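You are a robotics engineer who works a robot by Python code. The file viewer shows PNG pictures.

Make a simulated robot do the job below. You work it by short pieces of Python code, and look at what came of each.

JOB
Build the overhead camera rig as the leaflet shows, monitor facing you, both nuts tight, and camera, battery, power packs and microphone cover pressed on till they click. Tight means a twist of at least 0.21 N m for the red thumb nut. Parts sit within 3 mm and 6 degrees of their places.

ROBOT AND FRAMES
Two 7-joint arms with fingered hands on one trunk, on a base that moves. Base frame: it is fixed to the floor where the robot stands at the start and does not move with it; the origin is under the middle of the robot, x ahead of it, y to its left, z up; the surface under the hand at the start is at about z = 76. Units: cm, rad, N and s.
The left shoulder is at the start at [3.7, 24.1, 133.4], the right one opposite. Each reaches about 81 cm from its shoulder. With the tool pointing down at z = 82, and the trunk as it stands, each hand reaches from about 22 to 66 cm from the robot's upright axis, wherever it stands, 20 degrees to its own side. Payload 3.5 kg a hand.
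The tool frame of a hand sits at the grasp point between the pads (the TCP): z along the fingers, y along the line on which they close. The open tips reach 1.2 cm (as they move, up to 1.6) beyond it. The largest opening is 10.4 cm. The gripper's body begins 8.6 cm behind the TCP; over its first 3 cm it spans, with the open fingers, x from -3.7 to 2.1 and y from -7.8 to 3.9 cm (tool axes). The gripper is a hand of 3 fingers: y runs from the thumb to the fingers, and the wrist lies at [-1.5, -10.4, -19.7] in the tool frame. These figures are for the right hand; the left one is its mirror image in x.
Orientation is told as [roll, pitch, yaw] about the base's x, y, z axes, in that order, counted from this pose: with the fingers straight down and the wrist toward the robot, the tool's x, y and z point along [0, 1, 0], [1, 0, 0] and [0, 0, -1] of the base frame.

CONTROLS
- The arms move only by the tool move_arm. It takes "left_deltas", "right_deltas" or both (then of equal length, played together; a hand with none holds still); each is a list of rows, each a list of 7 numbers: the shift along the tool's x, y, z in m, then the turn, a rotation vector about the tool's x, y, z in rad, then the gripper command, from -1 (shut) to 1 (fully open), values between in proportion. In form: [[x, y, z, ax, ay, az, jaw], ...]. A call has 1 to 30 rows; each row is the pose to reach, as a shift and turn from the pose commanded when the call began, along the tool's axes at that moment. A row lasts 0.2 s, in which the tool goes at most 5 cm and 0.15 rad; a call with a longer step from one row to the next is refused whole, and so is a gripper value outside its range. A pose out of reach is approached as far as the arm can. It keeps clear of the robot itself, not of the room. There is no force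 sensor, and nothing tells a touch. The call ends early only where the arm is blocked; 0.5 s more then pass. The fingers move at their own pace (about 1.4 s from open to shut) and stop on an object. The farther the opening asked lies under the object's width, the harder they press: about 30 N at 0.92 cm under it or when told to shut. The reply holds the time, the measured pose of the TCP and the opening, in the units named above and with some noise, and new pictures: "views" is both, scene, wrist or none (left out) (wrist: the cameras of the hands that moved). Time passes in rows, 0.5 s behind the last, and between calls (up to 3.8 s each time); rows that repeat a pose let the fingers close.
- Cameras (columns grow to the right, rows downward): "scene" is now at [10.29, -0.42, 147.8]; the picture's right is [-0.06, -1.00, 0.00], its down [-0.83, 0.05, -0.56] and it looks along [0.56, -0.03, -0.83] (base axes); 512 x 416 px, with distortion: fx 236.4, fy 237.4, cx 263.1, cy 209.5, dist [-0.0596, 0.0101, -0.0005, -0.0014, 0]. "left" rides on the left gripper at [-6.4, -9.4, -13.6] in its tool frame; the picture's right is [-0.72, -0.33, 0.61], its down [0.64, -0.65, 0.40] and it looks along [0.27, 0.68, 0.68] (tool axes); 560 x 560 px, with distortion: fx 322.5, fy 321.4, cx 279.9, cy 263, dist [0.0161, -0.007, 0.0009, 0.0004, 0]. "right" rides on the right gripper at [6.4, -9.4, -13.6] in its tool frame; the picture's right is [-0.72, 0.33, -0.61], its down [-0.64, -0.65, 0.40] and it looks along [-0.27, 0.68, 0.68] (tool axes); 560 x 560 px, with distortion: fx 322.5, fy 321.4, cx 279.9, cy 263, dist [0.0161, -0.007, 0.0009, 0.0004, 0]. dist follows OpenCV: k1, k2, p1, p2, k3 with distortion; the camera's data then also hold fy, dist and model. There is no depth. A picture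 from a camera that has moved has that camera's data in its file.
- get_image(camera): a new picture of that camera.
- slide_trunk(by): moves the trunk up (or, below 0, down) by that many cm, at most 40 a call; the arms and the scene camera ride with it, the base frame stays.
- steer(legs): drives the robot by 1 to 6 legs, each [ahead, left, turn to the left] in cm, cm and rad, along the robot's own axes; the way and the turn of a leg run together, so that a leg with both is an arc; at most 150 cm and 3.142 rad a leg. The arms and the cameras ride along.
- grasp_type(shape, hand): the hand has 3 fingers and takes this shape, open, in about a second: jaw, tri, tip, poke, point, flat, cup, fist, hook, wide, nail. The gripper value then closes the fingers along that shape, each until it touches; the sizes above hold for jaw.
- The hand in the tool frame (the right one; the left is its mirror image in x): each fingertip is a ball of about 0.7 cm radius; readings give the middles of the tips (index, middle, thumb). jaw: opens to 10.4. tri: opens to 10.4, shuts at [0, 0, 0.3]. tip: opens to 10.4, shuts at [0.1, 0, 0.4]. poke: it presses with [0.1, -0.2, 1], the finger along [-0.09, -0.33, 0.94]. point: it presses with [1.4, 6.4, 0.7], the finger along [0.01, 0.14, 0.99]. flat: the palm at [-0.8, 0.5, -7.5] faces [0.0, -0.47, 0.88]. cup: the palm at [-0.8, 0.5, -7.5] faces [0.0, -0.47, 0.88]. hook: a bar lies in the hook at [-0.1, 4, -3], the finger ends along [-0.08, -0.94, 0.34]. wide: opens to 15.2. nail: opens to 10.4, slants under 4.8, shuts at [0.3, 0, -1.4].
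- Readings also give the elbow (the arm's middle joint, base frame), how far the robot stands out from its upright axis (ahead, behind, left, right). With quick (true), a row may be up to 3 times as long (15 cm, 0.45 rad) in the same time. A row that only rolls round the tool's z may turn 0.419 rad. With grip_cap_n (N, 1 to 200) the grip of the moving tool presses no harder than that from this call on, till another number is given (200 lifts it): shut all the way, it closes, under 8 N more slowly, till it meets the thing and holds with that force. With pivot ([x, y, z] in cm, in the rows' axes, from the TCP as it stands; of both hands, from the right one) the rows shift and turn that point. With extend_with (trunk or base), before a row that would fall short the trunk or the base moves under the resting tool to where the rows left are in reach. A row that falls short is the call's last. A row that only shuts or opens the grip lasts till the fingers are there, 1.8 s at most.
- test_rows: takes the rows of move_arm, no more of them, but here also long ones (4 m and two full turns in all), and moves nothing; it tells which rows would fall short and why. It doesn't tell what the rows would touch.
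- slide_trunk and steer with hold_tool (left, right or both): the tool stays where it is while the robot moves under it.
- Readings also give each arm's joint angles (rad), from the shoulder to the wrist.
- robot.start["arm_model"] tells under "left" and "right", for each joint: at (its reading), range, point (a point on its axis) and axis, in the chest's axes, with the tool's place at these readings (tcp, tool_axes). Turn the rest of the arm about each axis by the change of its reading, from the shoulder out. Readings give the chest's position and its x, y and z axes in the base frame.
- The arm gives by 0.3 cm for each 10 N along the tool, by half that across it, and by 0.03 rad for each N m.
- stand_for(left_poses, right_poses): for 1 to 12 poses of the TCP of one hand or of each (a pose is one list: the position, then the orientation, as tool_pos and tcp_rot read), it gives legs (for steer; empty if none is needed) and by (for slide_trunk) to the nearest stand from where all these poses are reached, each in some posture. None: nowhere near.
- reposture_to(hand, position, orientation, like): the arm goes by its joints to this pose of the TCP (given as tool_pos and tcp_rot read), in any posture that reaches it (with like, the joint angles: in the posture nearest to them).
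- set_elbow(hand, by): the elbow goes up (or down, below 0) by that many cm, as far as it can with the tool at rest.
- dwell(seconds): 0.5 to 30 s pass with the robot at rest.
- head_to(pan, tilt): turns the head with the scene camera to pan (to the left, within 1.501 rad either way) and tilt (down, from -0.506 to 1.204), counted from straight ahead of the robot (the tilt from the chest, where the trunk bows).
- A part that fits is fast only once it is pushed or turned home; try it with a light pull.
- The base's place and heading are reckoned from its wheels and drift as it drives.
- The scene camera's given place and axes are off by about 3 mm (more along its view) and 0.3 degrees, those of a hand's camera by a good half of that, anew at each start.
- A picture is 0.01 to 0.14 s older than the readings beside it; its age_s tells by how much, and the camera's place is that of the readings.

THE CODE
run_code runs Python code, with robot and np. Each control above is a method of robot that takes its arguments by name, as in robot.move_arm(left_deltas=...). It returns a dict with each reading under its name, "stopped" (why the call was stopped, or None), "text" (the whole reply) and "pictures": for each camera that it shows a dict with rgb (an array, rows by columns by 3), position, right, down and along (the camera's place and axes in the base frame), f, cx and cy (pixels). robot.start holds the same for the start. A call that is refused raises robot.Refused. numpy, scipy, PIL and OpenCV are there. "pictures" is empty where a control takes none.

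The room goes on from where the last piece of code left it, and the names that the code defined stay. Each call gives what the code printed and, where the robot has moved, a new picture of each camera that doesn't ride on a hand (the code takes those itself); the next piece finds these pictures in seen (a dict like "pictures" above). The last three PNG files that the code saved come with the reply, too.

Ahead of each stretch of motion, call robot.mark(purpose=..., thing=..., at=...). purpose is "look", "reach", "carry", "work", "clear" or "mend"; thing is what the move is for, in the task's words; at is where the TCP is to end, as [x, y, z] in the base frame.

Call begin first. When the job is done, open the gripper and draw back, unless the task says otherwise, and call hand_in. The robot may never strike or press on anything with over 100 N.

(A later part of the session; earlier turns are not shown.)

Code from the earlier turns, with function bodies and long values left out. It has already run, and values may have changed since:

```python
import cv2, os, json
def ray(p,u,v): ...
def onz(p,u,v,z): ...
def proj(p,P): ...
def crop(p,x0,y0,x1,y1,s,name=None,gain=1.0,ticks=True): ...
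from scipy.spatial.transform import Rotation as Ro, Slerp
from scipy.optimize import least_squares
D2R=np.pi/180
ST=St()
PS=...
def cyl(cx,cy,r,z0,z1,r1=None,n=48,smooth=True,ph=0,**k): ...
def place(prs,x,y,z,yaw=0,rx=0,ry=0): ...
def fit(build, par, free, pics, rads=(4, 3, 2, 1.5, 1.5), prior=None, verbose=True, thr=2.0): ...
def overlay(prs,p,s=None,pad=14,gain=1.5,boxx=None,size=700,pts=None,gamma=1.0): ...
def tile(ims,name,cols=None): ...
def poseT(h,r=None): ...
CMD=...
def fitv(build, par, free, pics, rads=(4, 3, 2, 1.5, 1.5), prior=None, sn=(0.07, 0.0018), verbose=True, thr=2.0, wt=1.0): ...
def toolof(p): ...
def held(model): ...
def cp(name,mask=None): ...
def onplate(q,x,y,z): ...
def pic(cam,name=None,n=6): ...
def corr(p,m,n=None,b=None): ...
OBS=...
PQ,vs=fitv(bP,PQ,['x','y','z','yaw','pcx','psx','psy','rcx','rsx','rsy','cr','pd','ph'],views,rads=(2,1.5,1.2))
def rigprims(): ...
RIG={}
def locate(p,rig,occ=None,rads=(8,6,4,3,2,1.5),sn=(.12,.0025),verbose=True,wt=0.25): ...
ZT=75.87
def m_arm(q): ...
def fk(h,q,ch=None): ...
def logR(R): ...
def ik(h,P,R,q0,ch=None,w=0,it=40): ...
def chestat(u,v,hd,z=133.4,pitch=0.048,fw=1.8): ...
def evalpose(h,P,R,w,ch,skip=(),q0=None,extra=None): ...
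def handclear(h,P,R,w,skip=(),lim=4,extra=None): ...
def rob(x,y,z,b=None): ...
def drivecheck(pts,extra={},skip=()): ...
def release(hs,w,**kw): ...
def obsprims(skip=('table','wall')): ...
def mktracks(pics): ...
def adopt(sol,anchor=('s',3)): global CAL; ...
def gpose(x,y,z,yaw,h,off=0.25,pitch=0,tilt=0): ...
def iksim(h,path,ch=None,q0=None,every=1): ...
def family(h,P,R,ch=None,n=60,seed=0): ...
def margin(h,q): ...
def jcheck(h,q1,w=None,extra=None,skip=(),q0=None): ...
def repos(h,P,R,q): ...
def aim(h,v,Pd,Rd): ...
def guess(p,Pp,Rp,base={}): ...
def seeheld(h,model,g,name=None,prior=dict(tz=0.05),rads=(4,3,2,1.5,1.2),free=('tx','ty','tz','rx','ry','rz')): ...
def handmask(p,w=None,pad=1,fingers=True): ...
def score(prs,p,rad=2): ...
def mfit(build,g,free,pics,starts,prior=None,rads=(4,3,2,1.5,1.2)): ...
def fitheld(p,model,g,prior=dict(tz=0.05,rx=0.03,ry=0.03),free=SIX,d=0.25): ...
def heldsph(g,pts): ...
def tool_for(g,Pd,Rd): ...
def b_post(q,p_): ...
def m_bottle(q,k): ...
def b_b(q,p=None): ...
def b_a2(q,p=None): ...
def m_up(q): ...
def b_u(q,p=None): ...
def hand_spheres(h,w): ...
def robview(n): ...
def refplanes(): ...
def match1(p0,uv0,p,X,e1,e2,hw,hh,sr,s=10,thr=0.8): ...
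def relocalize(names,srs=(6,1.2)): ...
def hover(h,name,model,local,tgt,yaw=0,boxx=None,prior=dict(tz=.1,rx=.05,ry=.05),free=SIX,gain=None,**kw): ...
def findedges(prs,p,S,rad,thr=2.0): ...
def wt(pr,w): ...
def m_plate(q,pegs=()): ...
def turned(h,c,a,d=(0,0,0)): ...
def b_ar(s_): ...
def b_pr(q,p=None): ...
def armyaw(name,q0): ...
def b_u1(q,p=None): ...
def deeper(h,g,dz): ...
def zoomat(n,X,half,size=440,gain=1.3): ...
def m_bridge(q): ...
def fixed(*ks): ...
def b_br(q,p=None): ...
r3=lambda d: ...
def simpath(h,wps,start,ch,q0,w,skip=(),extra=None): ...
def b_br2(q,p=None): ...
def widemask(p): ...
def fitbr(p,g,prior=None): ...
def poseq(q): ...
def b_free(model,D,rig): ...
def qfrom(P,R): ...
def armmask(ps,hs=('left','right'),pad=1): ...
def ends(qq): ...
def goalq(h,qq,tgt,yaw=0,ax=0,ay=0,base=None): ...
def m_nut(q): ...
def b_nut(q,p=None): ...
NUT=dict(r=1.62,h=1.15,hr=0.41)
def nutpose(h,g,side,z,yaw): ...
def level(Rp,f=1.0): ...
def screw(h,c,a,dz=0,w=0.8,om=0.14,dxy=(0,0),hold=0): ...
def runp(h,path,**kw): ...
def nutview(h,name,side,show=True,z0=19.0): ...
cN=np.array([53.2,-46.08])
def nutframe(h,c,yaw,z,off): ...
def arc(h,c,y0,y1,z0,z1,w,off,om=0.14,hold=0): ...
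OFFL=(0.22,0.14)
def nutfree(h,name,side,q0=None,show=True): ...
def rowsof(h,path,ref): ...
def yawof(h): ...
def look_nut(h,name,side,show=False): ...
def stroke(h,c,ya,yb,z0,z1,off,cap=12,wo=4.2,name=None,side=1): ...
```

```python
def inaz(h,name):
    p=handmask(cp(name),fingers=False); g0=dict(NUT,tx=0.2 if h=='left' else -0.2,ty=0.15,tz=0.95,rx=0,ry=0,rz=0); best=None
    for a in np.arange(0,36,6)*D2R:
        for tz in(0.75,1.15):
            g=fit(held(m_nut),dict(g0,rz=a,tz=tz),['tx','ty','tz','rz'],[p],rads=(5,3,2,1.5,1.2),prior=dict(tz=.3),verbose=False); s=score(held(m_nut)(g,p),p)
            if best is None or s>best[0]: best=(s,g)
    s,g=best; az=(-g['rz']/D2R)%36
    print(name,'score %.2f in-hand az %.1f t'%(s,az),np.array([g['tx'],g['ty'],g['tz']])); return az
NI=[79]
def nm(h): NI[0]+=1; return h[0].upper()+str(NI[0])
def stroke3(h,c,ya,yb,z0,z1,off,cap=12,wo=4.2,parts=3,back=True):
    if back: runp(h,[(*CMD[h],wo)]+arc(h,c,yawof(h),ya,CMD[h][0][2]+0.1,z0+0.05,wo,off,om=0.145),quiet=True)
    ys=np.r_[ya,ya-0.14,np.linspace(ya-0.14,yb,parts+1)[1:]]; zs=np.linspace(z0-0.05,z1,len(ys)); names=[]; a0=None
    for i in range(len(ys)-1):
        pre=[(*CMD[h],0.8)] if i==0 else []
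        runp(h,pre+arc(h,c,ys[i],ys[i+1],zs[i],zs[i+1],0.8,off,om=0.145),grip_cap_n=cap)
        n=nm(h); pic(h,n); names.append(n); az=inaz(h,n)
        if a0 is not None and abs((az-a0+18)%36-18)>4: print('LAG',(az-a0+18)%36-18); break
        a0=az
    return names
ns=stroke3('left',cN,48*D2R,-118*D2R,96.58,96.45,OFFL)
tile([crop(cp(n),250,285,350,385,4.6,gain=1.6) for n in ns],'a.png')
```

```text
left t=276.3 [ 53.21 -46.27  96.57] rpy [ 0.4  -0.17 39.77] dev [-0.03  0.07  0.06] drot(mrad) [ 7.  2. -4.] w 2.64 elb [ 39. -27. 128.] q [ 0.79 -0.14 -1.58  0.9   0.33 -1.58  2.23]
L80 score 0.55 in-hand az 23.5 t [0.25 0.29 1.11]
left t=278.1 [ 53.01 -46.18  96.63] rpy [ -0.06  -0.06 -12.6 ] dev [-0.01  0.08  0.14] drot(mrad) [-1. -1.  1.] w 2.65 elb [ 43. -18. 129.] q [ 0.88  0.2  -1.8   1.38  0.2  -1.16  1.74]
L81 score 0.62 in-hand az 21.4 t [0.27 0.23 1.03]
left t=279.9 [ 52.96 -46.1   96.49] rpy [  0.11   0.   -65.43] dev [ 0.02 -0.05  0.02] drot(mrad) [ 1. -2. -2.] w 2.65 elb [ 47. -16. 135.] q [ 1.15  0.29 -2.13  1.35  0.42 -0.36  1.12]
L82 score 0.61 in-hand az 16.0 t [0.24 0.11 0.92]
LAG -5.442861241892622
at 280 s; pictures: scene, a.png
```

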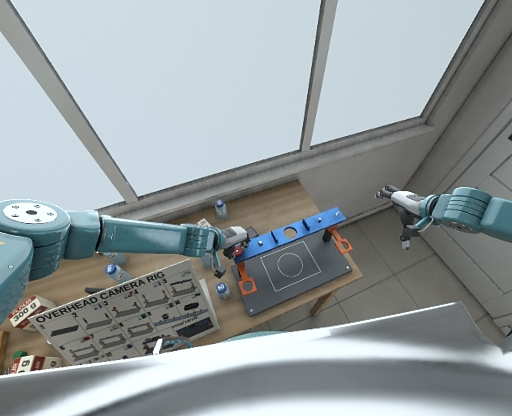

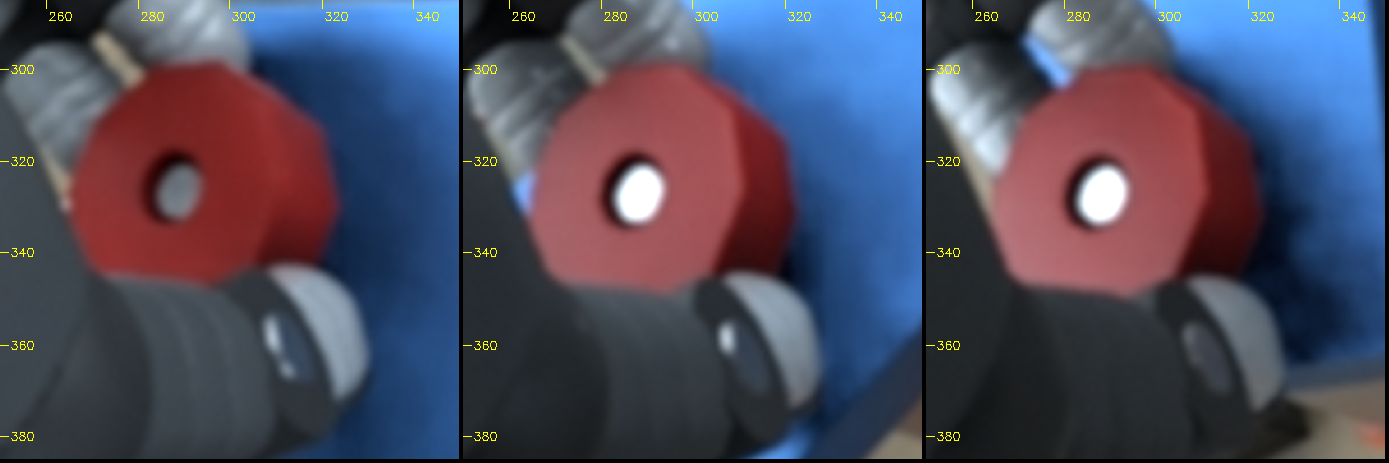

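```python
runp('left',arc('left',cN,yawof('left'),-118*D2R,CMD['left'][0][2],96.43,0.8,OFFL,om=0.145))
n=nm('left'); pic('left',n); inaz('left',n)
tile([crop(cp(k),250,285,350,385,4.6,gain=1.6) for k in ['L82',n]],'a.png')
```

```text
left t=281.9 [ 52.87 -45.93  96.52] rpy [  -0.17    0.06 -118.08] dev [-0.2  -0.08  0.09] drot(mrad) [ 2.  2. -1.] w 2.67 elb [ 47. -24. 137.] q [ 1.26  0.   -2.53  0.81  0.03  0.65  1.17]
L83 score 0.70 in-hand az 20.5 t [0.25 0.19 1.03]
at 282 s; pictures: scene, a.png
```

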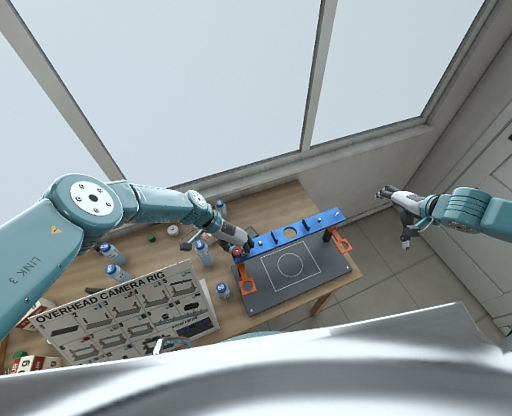

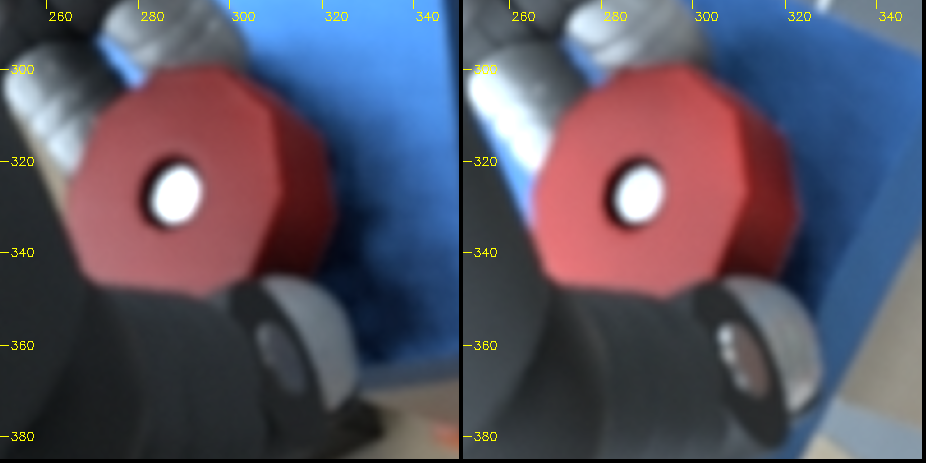

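```python
def stroke3(h,c,ya,yb,z0,z1,off,cap=12,wo=4.2,parts=3,back=True):
    if back: runp(h,[(*CMD[h],wo)]+arc(h,c,yawof(h),ya,CMD[h][0][2]+0.1,z0+0.05,wo,off,om=0.145),quiet=True)
    n=nm(h); pic(h,n); names=[n]; a0=inaz(h,n)
    ys=np.linspace(ya,yb,parts+1); zs=np.linspace(z0-0.05,z1,len(ys))
    for i in range(len(ys)-1):
        pre=[(*CMD[h],0.8)] if i==0 else []
        runp(h,pre+arc(h,c,ys[i],ys[i+1],zs[i],zs[i+1],0.8,off,om=0.145),grip_cap_n=cap)
        n=nm(h); pic(h,n); names.append(n); az=inaz(h,n); d=(az-a0+12)%36-12
        if d>7 or d<-9: print('LAG',d); break
        a0=az
    return names
ns=stroke3('left',cN,48*D2R,-118*D2R,96.55,96.42,OFFL)
tile([crop(cp(n),250,285,350,385,4.6,gain=1.6) for n in ns],'a.png')
```

```text
L84 score 0.60 in-hand az 33.3 t [0.31 0.43 1.24]
left t=290.2 [ 52.91 -46.34  96.56] rpy [-0.11 -0.17 -7.33] dev [-0.12 -0.06  0.09] drot(mrad) [-2. -3.  0.] w 2.72 elb [ 42. -18. 129.] q [ 0.86  0.17 -1.76  1.35  0.2  -1.23  1.79]
L85 score 0.67 in-hand az 34.6 t [0.29 0.11 1.03]
left t=292.1 [ 52.8  -46.15  96.58] rpy [ -0.11  -0.34 -62.62] dev [-0.14 -0.09  0.13] drot(mrad) [-6. -1.  1.] w 2.59 elb [ 47. -15. 135.] q [ 1.13  0.3  -2.1   1.38  0.36 -0.41  1.18]
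L86 score 0.61 in-hand az 33.6 t [0.27 0.11 1.02]
left t=294.0 [ 52.83 -45.79  96.54] rpy [  -0.11   -0.06 -117.97] dev [-0.24  0.07  0.12] drot(mrad) [0. 2. 1.] w 2.66 elb [ 47. -23. 137.] q [ 1.26  0.01 -2.52  0.82  0.02  0.64  1.17]
L87 score 0.69 in-hand az 34.1 t [0.34 0.19 1.16]
at 294 s; pictures: scene, a.png
```

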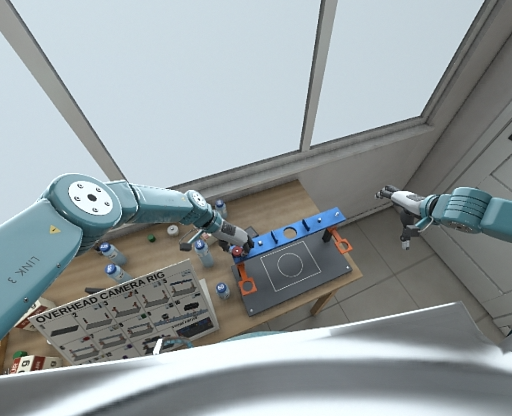

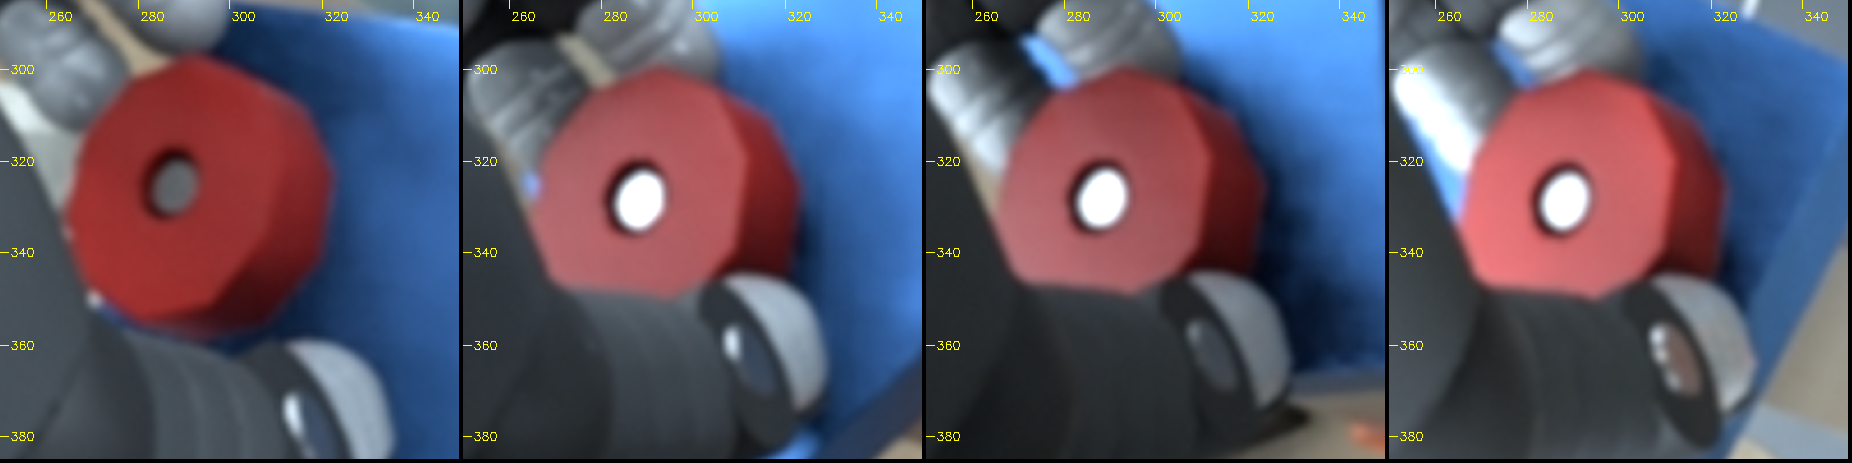

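```python
ns=stroke3('left',cN,48*D2R,-118*D2R,96.52,96.4,OFFL)
q,v=nutfree('left',ns[-1],1,show=False)
tile([crop(cp(n),250,285,350,385,4.6,gain=1.6) for n in ns],'a.png')
```

```text
L88 score 0.54 in-hand az 13.0 t [0.32 0.46 1.3 ]
left t=301.8 [ 52.95 -46.27  96.65] rpy [ 0.23  0.   -7.1 ] dev [-0.08  0.01  0.2 ] drot(mrad) [ 4. -1.  4.] w 2.6 elb [ 43. -19. 129.] q [ 0.88  0.17 -1.79  1.36  0.22 -1.23  1.81]
L89 score 0.63 in-hand az 25.5 t [0.21 0.15 1.12]
LAG 12.53252460899035
score 0.57 {'px': 0.036, 'py': 18.444, 'pz': 18.377, 'az': 0.345}
nut az mod 36: 19.7
at 302 s; pictures: scene, a.png
```

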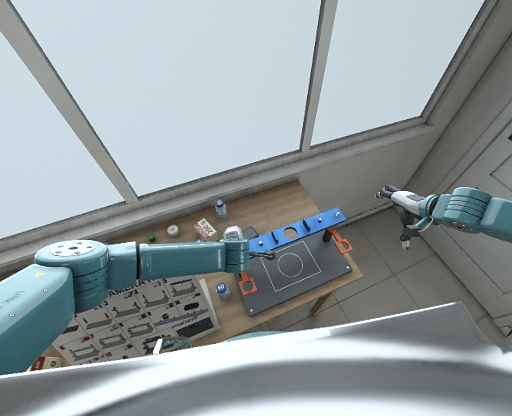

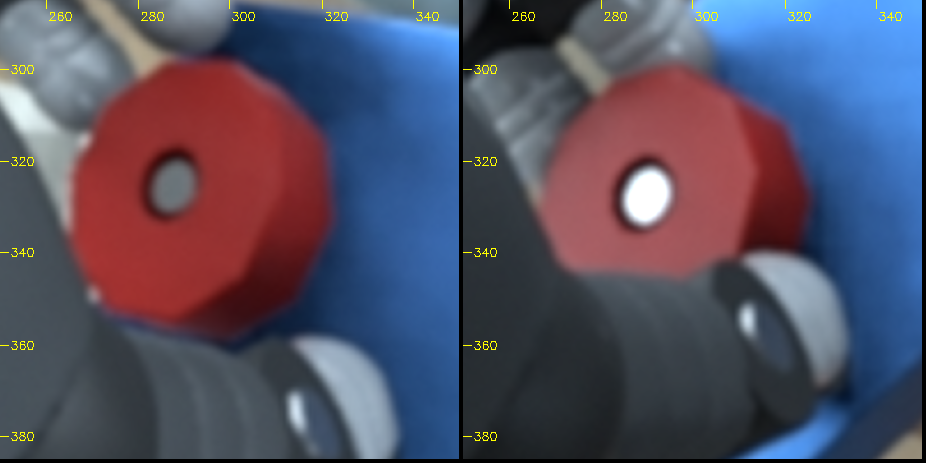

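```python
print(ST.r['left_fingertips'])
y=yawof('left'); z=CMD['left'][0][2]
runp('left',[(*CMD['left'],0.8)]*3+arc('left',cN,y,y-20*D2R,z,z,0.8,OFFL,om=0.07,hold=1),grip_cap_n=24)
print(ST.r['left_fingertips'])
n=nm('left'); pic('left',n); az=inaz('left',n); print('world',(az+yawof('left')/D2R)%36)
q,v=nutfree('left',n,1,show=False)
tile([crop(cp(k),240,270,380,410,5.5,gain=1.6) for k in ['L85','L89',n]],'a.png')
```

```text
[[-0.61, 1.89, 0.37], [1.28, 1.76, 0.37], [-0.36, -2.06, 0.23]]
left t=303.9 [ 52.91 -46.26  96.65] rpy [  0.23  -0.06 -26.7 ] dev [-0.06 -0.05  0.2 ] drot(mrad) [ 3. -3. 11.] w 2.18 elb [ 44. -16. 130.] q [ 0.94  0.26 -1.86  1.42  0.21 -0.98  1.59]
[[-0.58, 1.78, 0.33], [1.28, 1.76, 0.37], [-0.23, -2.0, 0.32]]
L90 score 0.61 in-hand az 29.6 t [0.26 0.05 0.97]
world 2.2216197141802105
score 0.58 {'px': 0.019, 'py': 18.435, 'pz': 18.555, 'az': 0.69}
nut az mod 36: 3.5
at 304 s; pictures: scene
```

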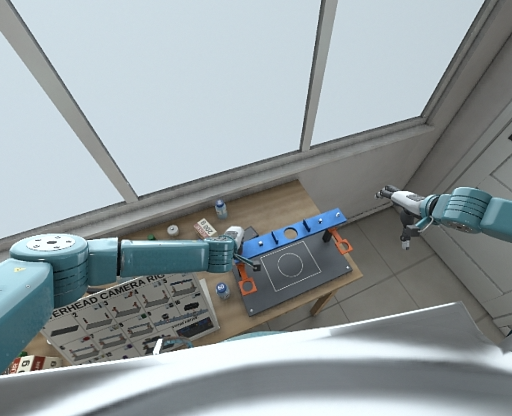

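View /workdir/runs/start0/a.png

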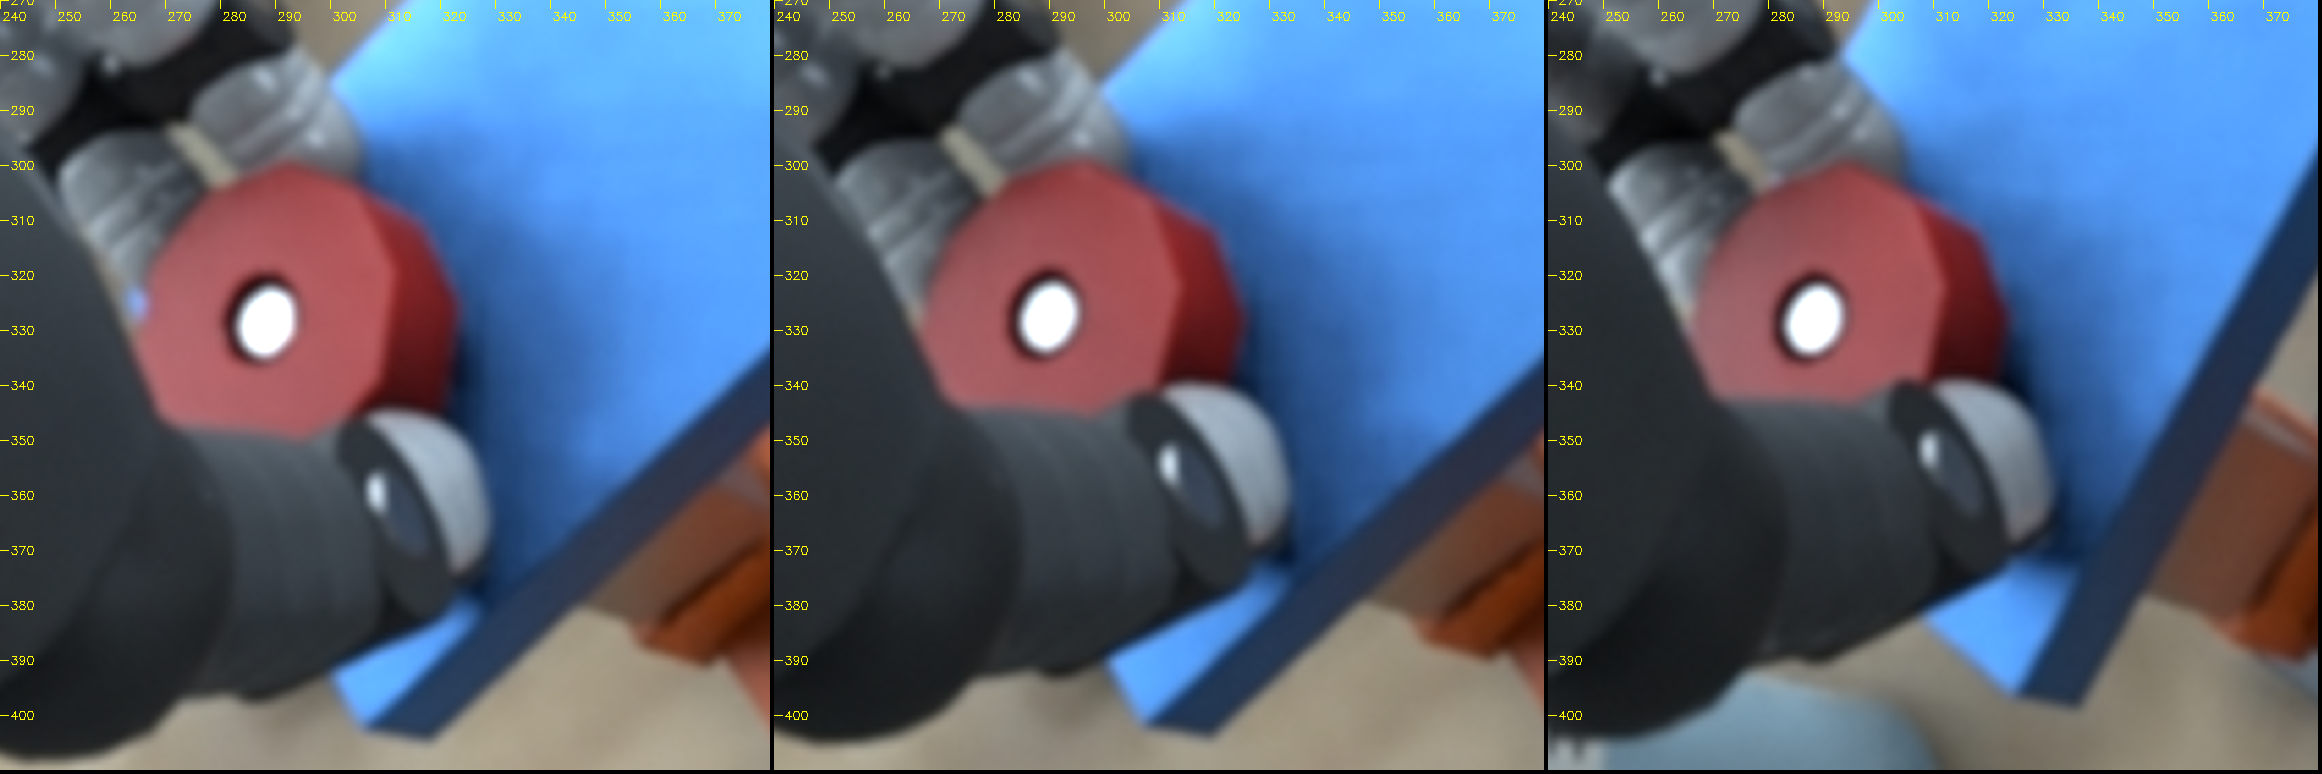

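```python
def avgdev(h,n=8):
    D=[];T=[]
    for i in range(n):
        r=robot.get_image(camera=h); 
        if h+'_tool_pos' not in r: print(r.keys()); break
        P,R=poseT(h,r); D.append(np.r_[P-CMD[h][0],Ro.from_matrix(R@CMD[h][1].T).as_rotvec()*1e3]); T.append(r[h+'_fingertips'])
    D=np.array(D); print('dev',D.mean(0),'sd',D.std(0),'t',r['time_s']); print('tips',np.mean(T,0).round(2).tolist()); return D.mean(0)
avgdev('left')
print([ (round(l['time_s'],1)) for l in ST.log[-3:]])
```

```text
dict_keys(['stopped', 'text', 'taken', 'pictures'])
code162:7: RuntimeWarning: Mean of empty slice.
  D=np.array(D); print('dev',D.mean(0),'sd',D.std(0),'t',r['time_s']); print('tips',np.mean(T,0).round(2).tolist()); return D.mean(0)
numpy/_core/_methods.py:144: RuntimeWarning: invalid value encountered in scalar divide
  ret = ret.dtype.type(ret / rcount)
numpy/_core/_methods.py:222: RuntimeWarning: Degrees of freedom <= 0 for slice
  ret = _var(a, axis=axis, dtype=dtype, out=out, ddof=ddof,
numpy/_core/_methods.py:180: RuntimeWarning: invalid value encountered in divide
  arrmean = um.true_divide(arrmean, div, out=arrmean,
numpy/_core/_methods.py:214: RuntimeWarning: invalid value encountered in scalar divide
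  ret = ret.dtype.type(ret / rcount)
Traceback (most recent call last):
  File "code162", line 8, in <module>
    avgdev('left')
    ~~~~~~^^^^^^^^
  File "code162", line 7, in avgdev
    D=np.array(D); print('dev',D.mean(0),'sd',D.std(0),'t',r['time_s']); print('tips',np.mean(T,0).round(2).tolist()); return D.mean(0)
                                                           ~^^^^^^^^^^
KeyError: 'time_s'
at 304 s; pictures: none, as the robot has not moved
```

```python
y=yawof('left'); z=CMD['left'][0][2]
runp('left',arc('left',cN,y,y-14*D2R,z,z,0.8,OFFL,om=0.065,hold=1))
print(ST.r['left_fingertips'])
n=nm('left'); pic('left',n); az=inaz('left',n); print('world',(az+yawof('left')/D2R)%36)
tile([crop(cp(k),240,270,380,410,4.5,gain=1.6) for k in ['L89','L90',n]],'a.png')
```

```text
left t=305.1 [ 52.87 -46.24  96.64] rpy [ -0.06  -0.29 -40.39] dev [-0.08 -0.08  0.19] drot(mrad) [-4. -3. 16.] w 2.19 elb [ 45. -15. 132.] q [ 1.    0.3  -1.94  1.44  0.23 -0.78  1.45]
[[-0.56, 1.82, 0.44], [1.28, 1.76, 0.37], [-0.44, -1.88, 0.3]]
L91 score 0.63 in-hand az 31.2 t [0.29 0.05 0.96]
world 25.833746067226944
at 305 s; pictures: scene, a.png
```

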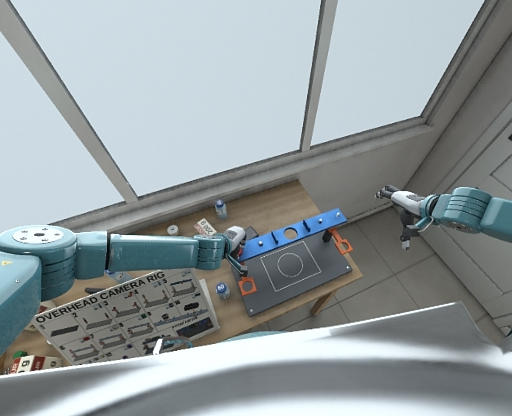

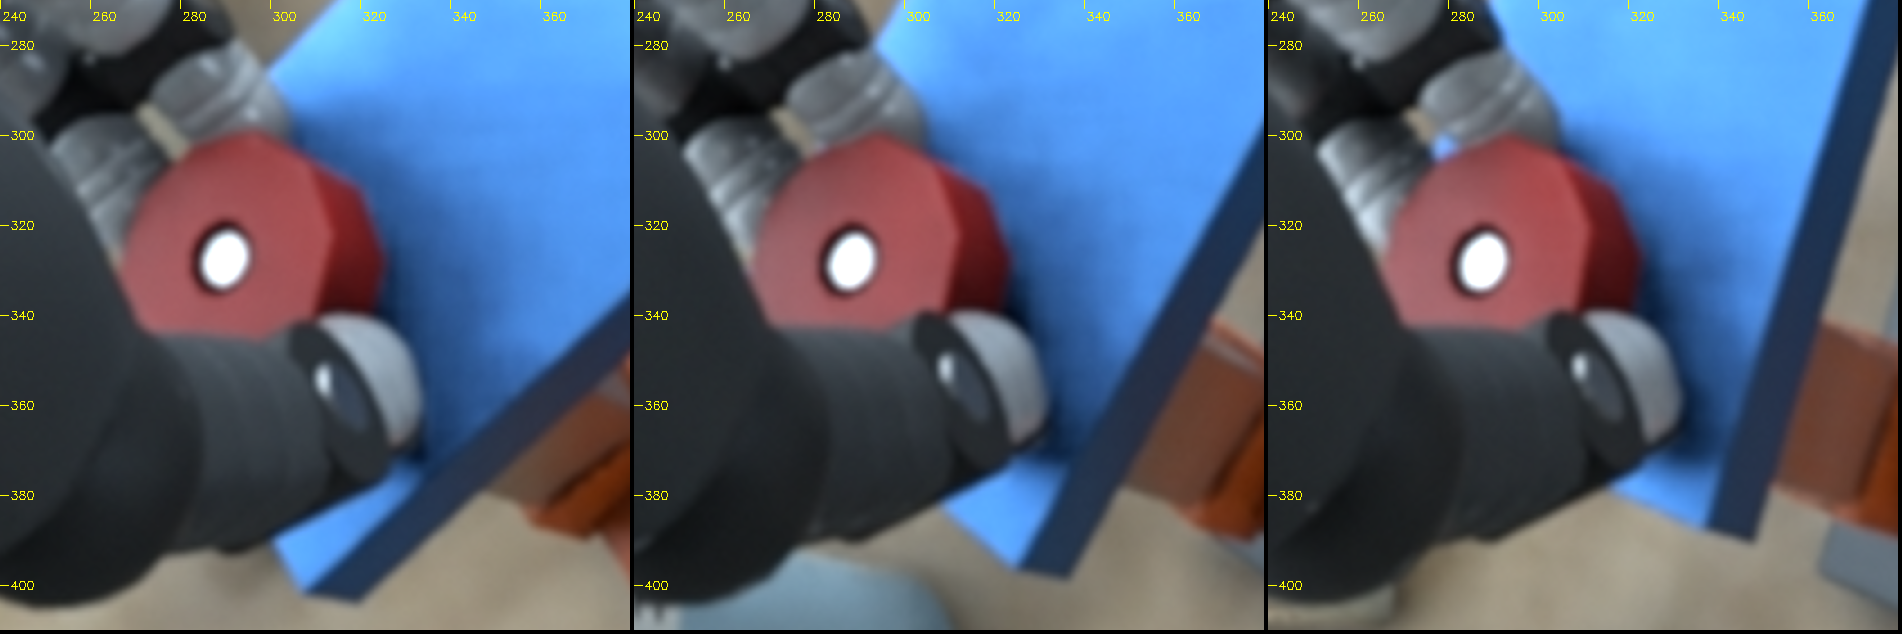

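```python
def springback(n0,n1):
    a=handmask(cp(n0)); b=handmask(cp(n1))
    ga=cv2.cvtColor(a['rgb'].astype(np.uint8),cv2.COLOR_RGB2GRAY); gb=cv2.cvtColor(b['rgb'].astype(np.uint8),cv2.COLOR_RGB2GRAY)
    m=((cv2.dilate(a['mask']|b['mask'],np.ones((41,41),np.uint8)))==0).astype(np.uint8)
    pts=cv2.goodFeaturesToTrack(ga,300,0.01,7,mask=m); p1,st,err=cv2.calcOpticalFlowPyrLK(ga,gb,pts,None,winSize=(17,17)); ok=st[:,0]==1
    A=pts[ok,0];B=p1[ok,0]
    va=locate(a,rigprims(),sn=(.25,.004),verbose=False)
    # depth from the table plane or the rig's level, whichever the ray meets
    X=np.array([onz(va,u,v,ZT) for u,v in A]); good=np.array([ray(va,u,v)[2]<-0.15 for u,v in A])&(X[:,0]<88)&(X[:,0]>34)&(X[:,1]>-88)
    X=X[good];B=B[good]
    f=lambda x: np.r_[(proj(corr(va,x),X)-B).ravel(),x[:3]/0.1*0.3]
    s=least_squares(f,np.zeros(6),loss='soft_l1',f_scale=0.15); vb=corr(va,s.x)
    (Pa,Ra),(Pb,Rb)=toolof(va),toolof(vb); print('n',len(X),'tool shift',Pb-Pa,'rot mrad',Ro.from_matrix(Rb@Ra.T).as_rotvec()*1e3)
release(['left'],4.4)
n=nm('left'); pic('left',n); springback('L91',n); az=inaz('left',n); print('world',(az+yawof('left')/D2R)%36)
tile([crop(cp(k),240,270,380,410,5,gain=1.6) for k in ['L91',n]],'a.png')
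```

```text
left t=306.9 [ 52.89 -46.19  96.49] rpy [ -0.    -0.17 -41.19] dev [-0.06 -0.04  0.04] drot(mrad) [-2. -2.  2.] w 4.99 elb [ 45. -15. 132.] q [ 1.    0.3  -1.94  1.43  0.24 -0.76  1.44]
n 118 tool shift [ 0.03  0.04 -0.12] rot mrad [  5.6    1.65 -14.01]
L92 score 0.63 in-hand az 32.6 t [0.33 0.35 1.17]
world 27.280148353093793
at 307 s; pictures: scene, a.png
```

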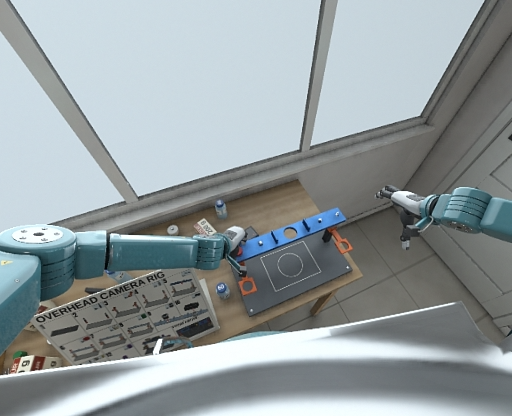

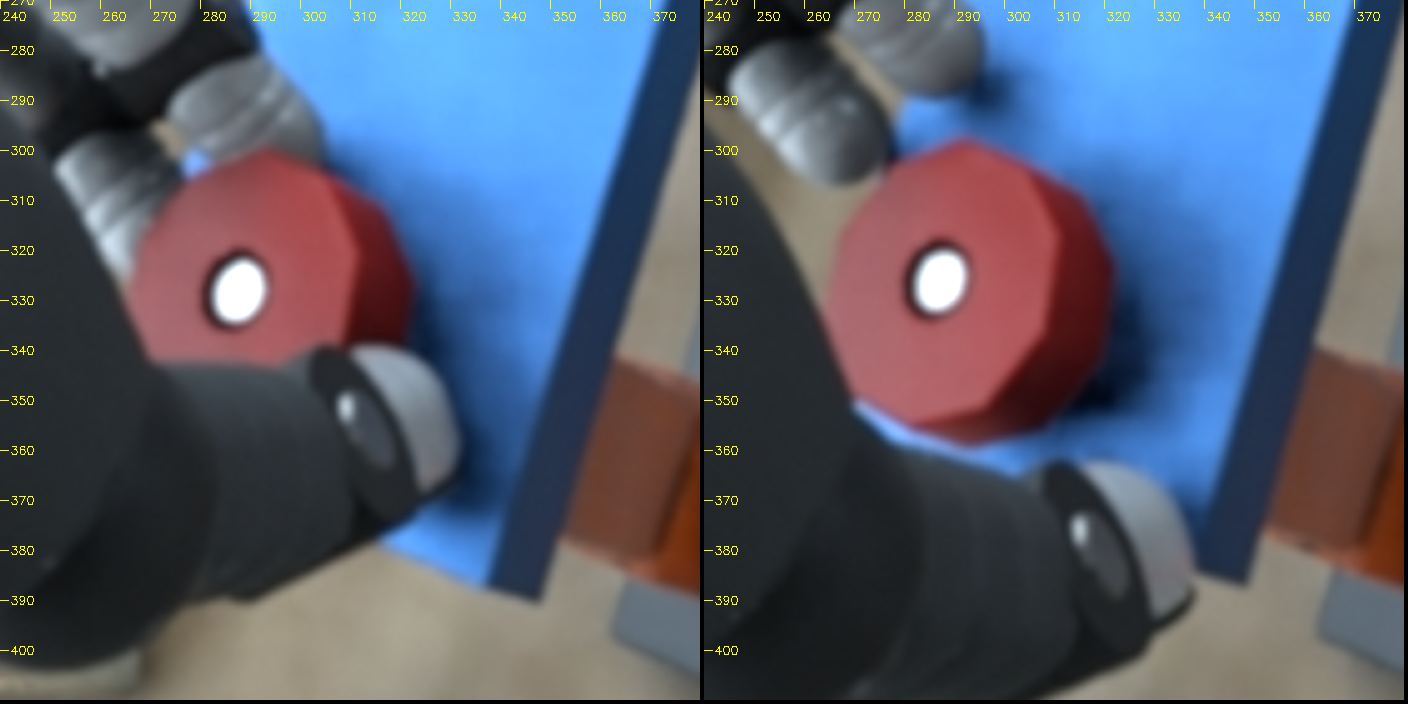

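```python
RIG['nutL']=place(m_nut(NUT),*onplate(PQ,0,18.5,18.2),27*D2R)
OBS['nutL']=place([cyl(0,0,1.62,0,1.3,n=10)],*onplate(PQ,0,18.5,18.15))
def bestviews(X,n=6,cams=('left','right'),margin_=25):
    out=[]
    for k in PS:
        if PS[k]['cam'] not in cams: continue
        try: p=cp(k)
        except Exception: continue
        d=np.array(X)-p['position']; z=d@p['along']
        if z<5: continue
        u,v=proj(p,np.array(X,float))
        if not(margin_<u<560-margin_ and margin_<v<560-margin_): continue
        try:
            m=handmask(dict(p))['mask']
            if m[int(v),int(u)]: continue
        except Exception: pass
        out.append((np.linalg.norm(d),k))
    return [k for d,k in sorted(out)[:n]]
for X in([55.6,19.2,78],[81.7,-25.6,78]):
    ks=bestviews(X,8); print(ks)
    tile([zoomat(k,X,4,450,1.2) for k in ks],'a.png' if X[0]<60 else 'b.png',cols=4)
```

```text
['R2', 'R24', 'L0', 'L1', 'R20', 'R19', 'R17', 'R40']
['R20', 'R19', 'R18', 'R36', 'R26', 'R35', 'L84', 'L76a']
at 307 s; pictures: a.png, b.png
```

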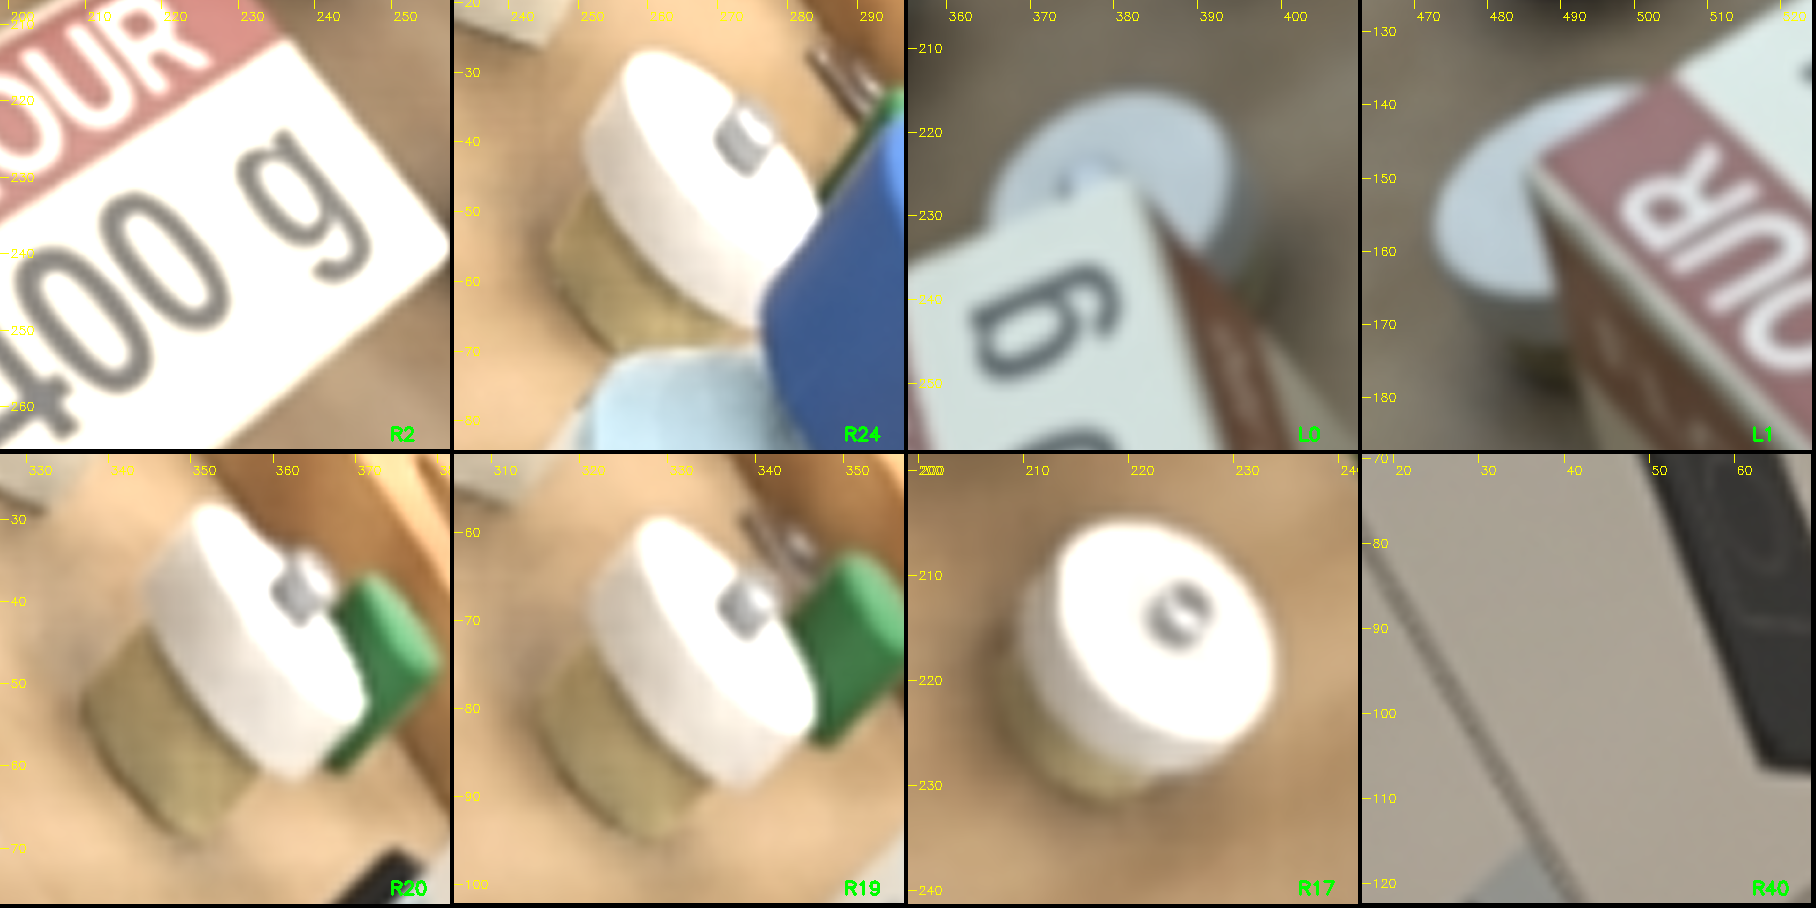

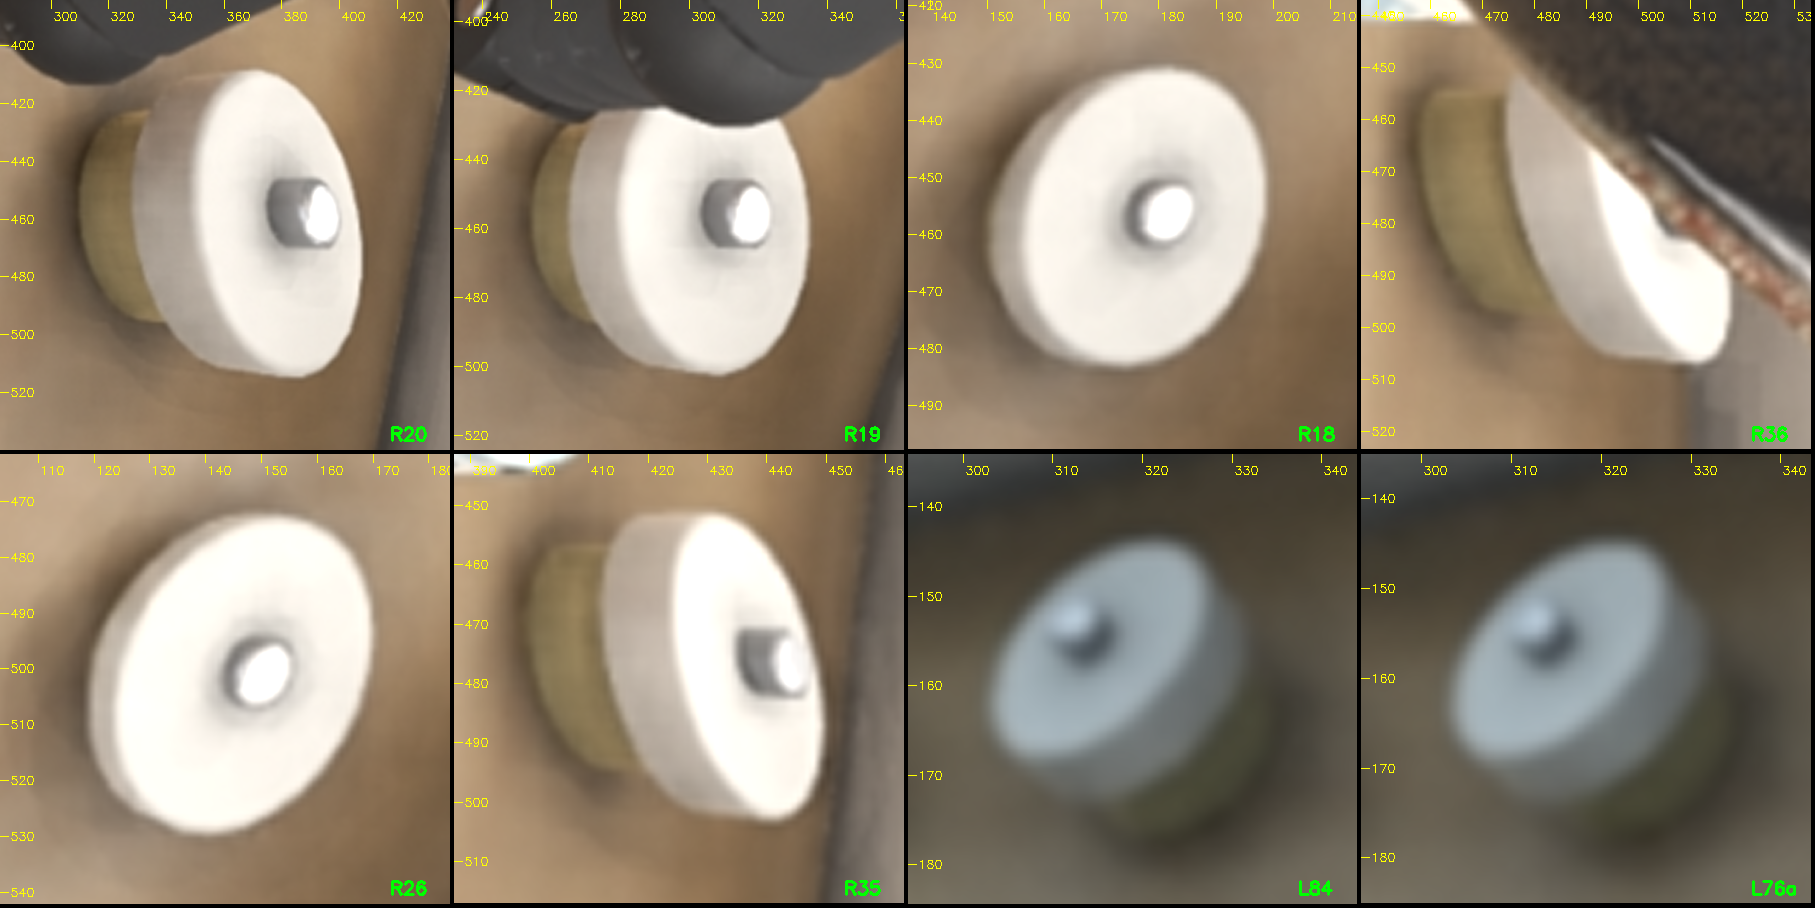

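```python
def m_lamp(q): return [cyl(0,0,q['r1'],0,q['h1']),cyl(0,0,q['r2'],q['h1'],q['h2']),cyl(0,0,q['rp'],q['h2'],q['h3'],n=24)]
def b_at(model): return lambda q,p=None: place(model(q),q['x'],q['y'],ZT,q.get('a',0))
ks=['R20','R19','R18','R26','R35']
ql1,vs=fitv(b_at(m_lamp),dict(x=81.7,y=-25.6,r1=1.7,h1=2.0,r2=2.2,h2=3.3,rp=.5,h3=4.1),['x','y','r1','h1','r2','h2','rp','h3'],[handmask(cp(k)) for k in ks],rads=(8,6,4,3,2,1.5,1.2),sn=(.1,.002))
tile([overlay(b_at(m_lamp)(ql1),v,size=380,gain=1.0) for v in vs],'a.png')
ims=[]
for X in([82.3,-16.2,77],[76.5,50.8,78],[83.9,4.3,78.5],[62.5,13.5,77.5]):
    ks=bestviews(X,6); print(X,ks); ims+=[zoomat(k,X,4,320,1.2) for k in ks]
tile(ims,'b.png',cols=6)
```

```text
fit: x=81.579(0.059), y=-25.412(0.057), r1=1.704(0.008), h1=1.802(0.014), r2=2.185(0.005), h2=3.165(0.013), rp=0.422(0.006), h3=3.906(0.018) | rms 0.22 n 873
    R20 [-0.13  0.07  0.16] [ 0.   1.  -0.6]
    R19 [-0.   -0.    0.05] [ 0.7  1.1 -0.3]
    R18 [ 0.12 -0.01 -0.01] [ 0.3  1.7 -0.8]
    R26 [0.02 0.01 0.01] [ 0.1  0.4 -0.2]
    R35 [-0.18  0.04 -0.03] [-0.9 -2.3  1.7]
[82.3, -16.2, 77] ['R25', 'R24', 'R26', 'R35', 'R17', 'L91']
[76.5, 50.8, 78] ['R46', 'R45', 'R47', 'L5', 'L4', 'R44']
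[83.9, 4.3, 78.5] ['L40', 'L43', 'R1', 'L0', 'R40', 'L75a']
[62.5, 13.5, 77.5] ['R25', 'R24', 'R2', 'R20', 'R19', 'L0']
at 307 s; pictures: a.png, b.png
```

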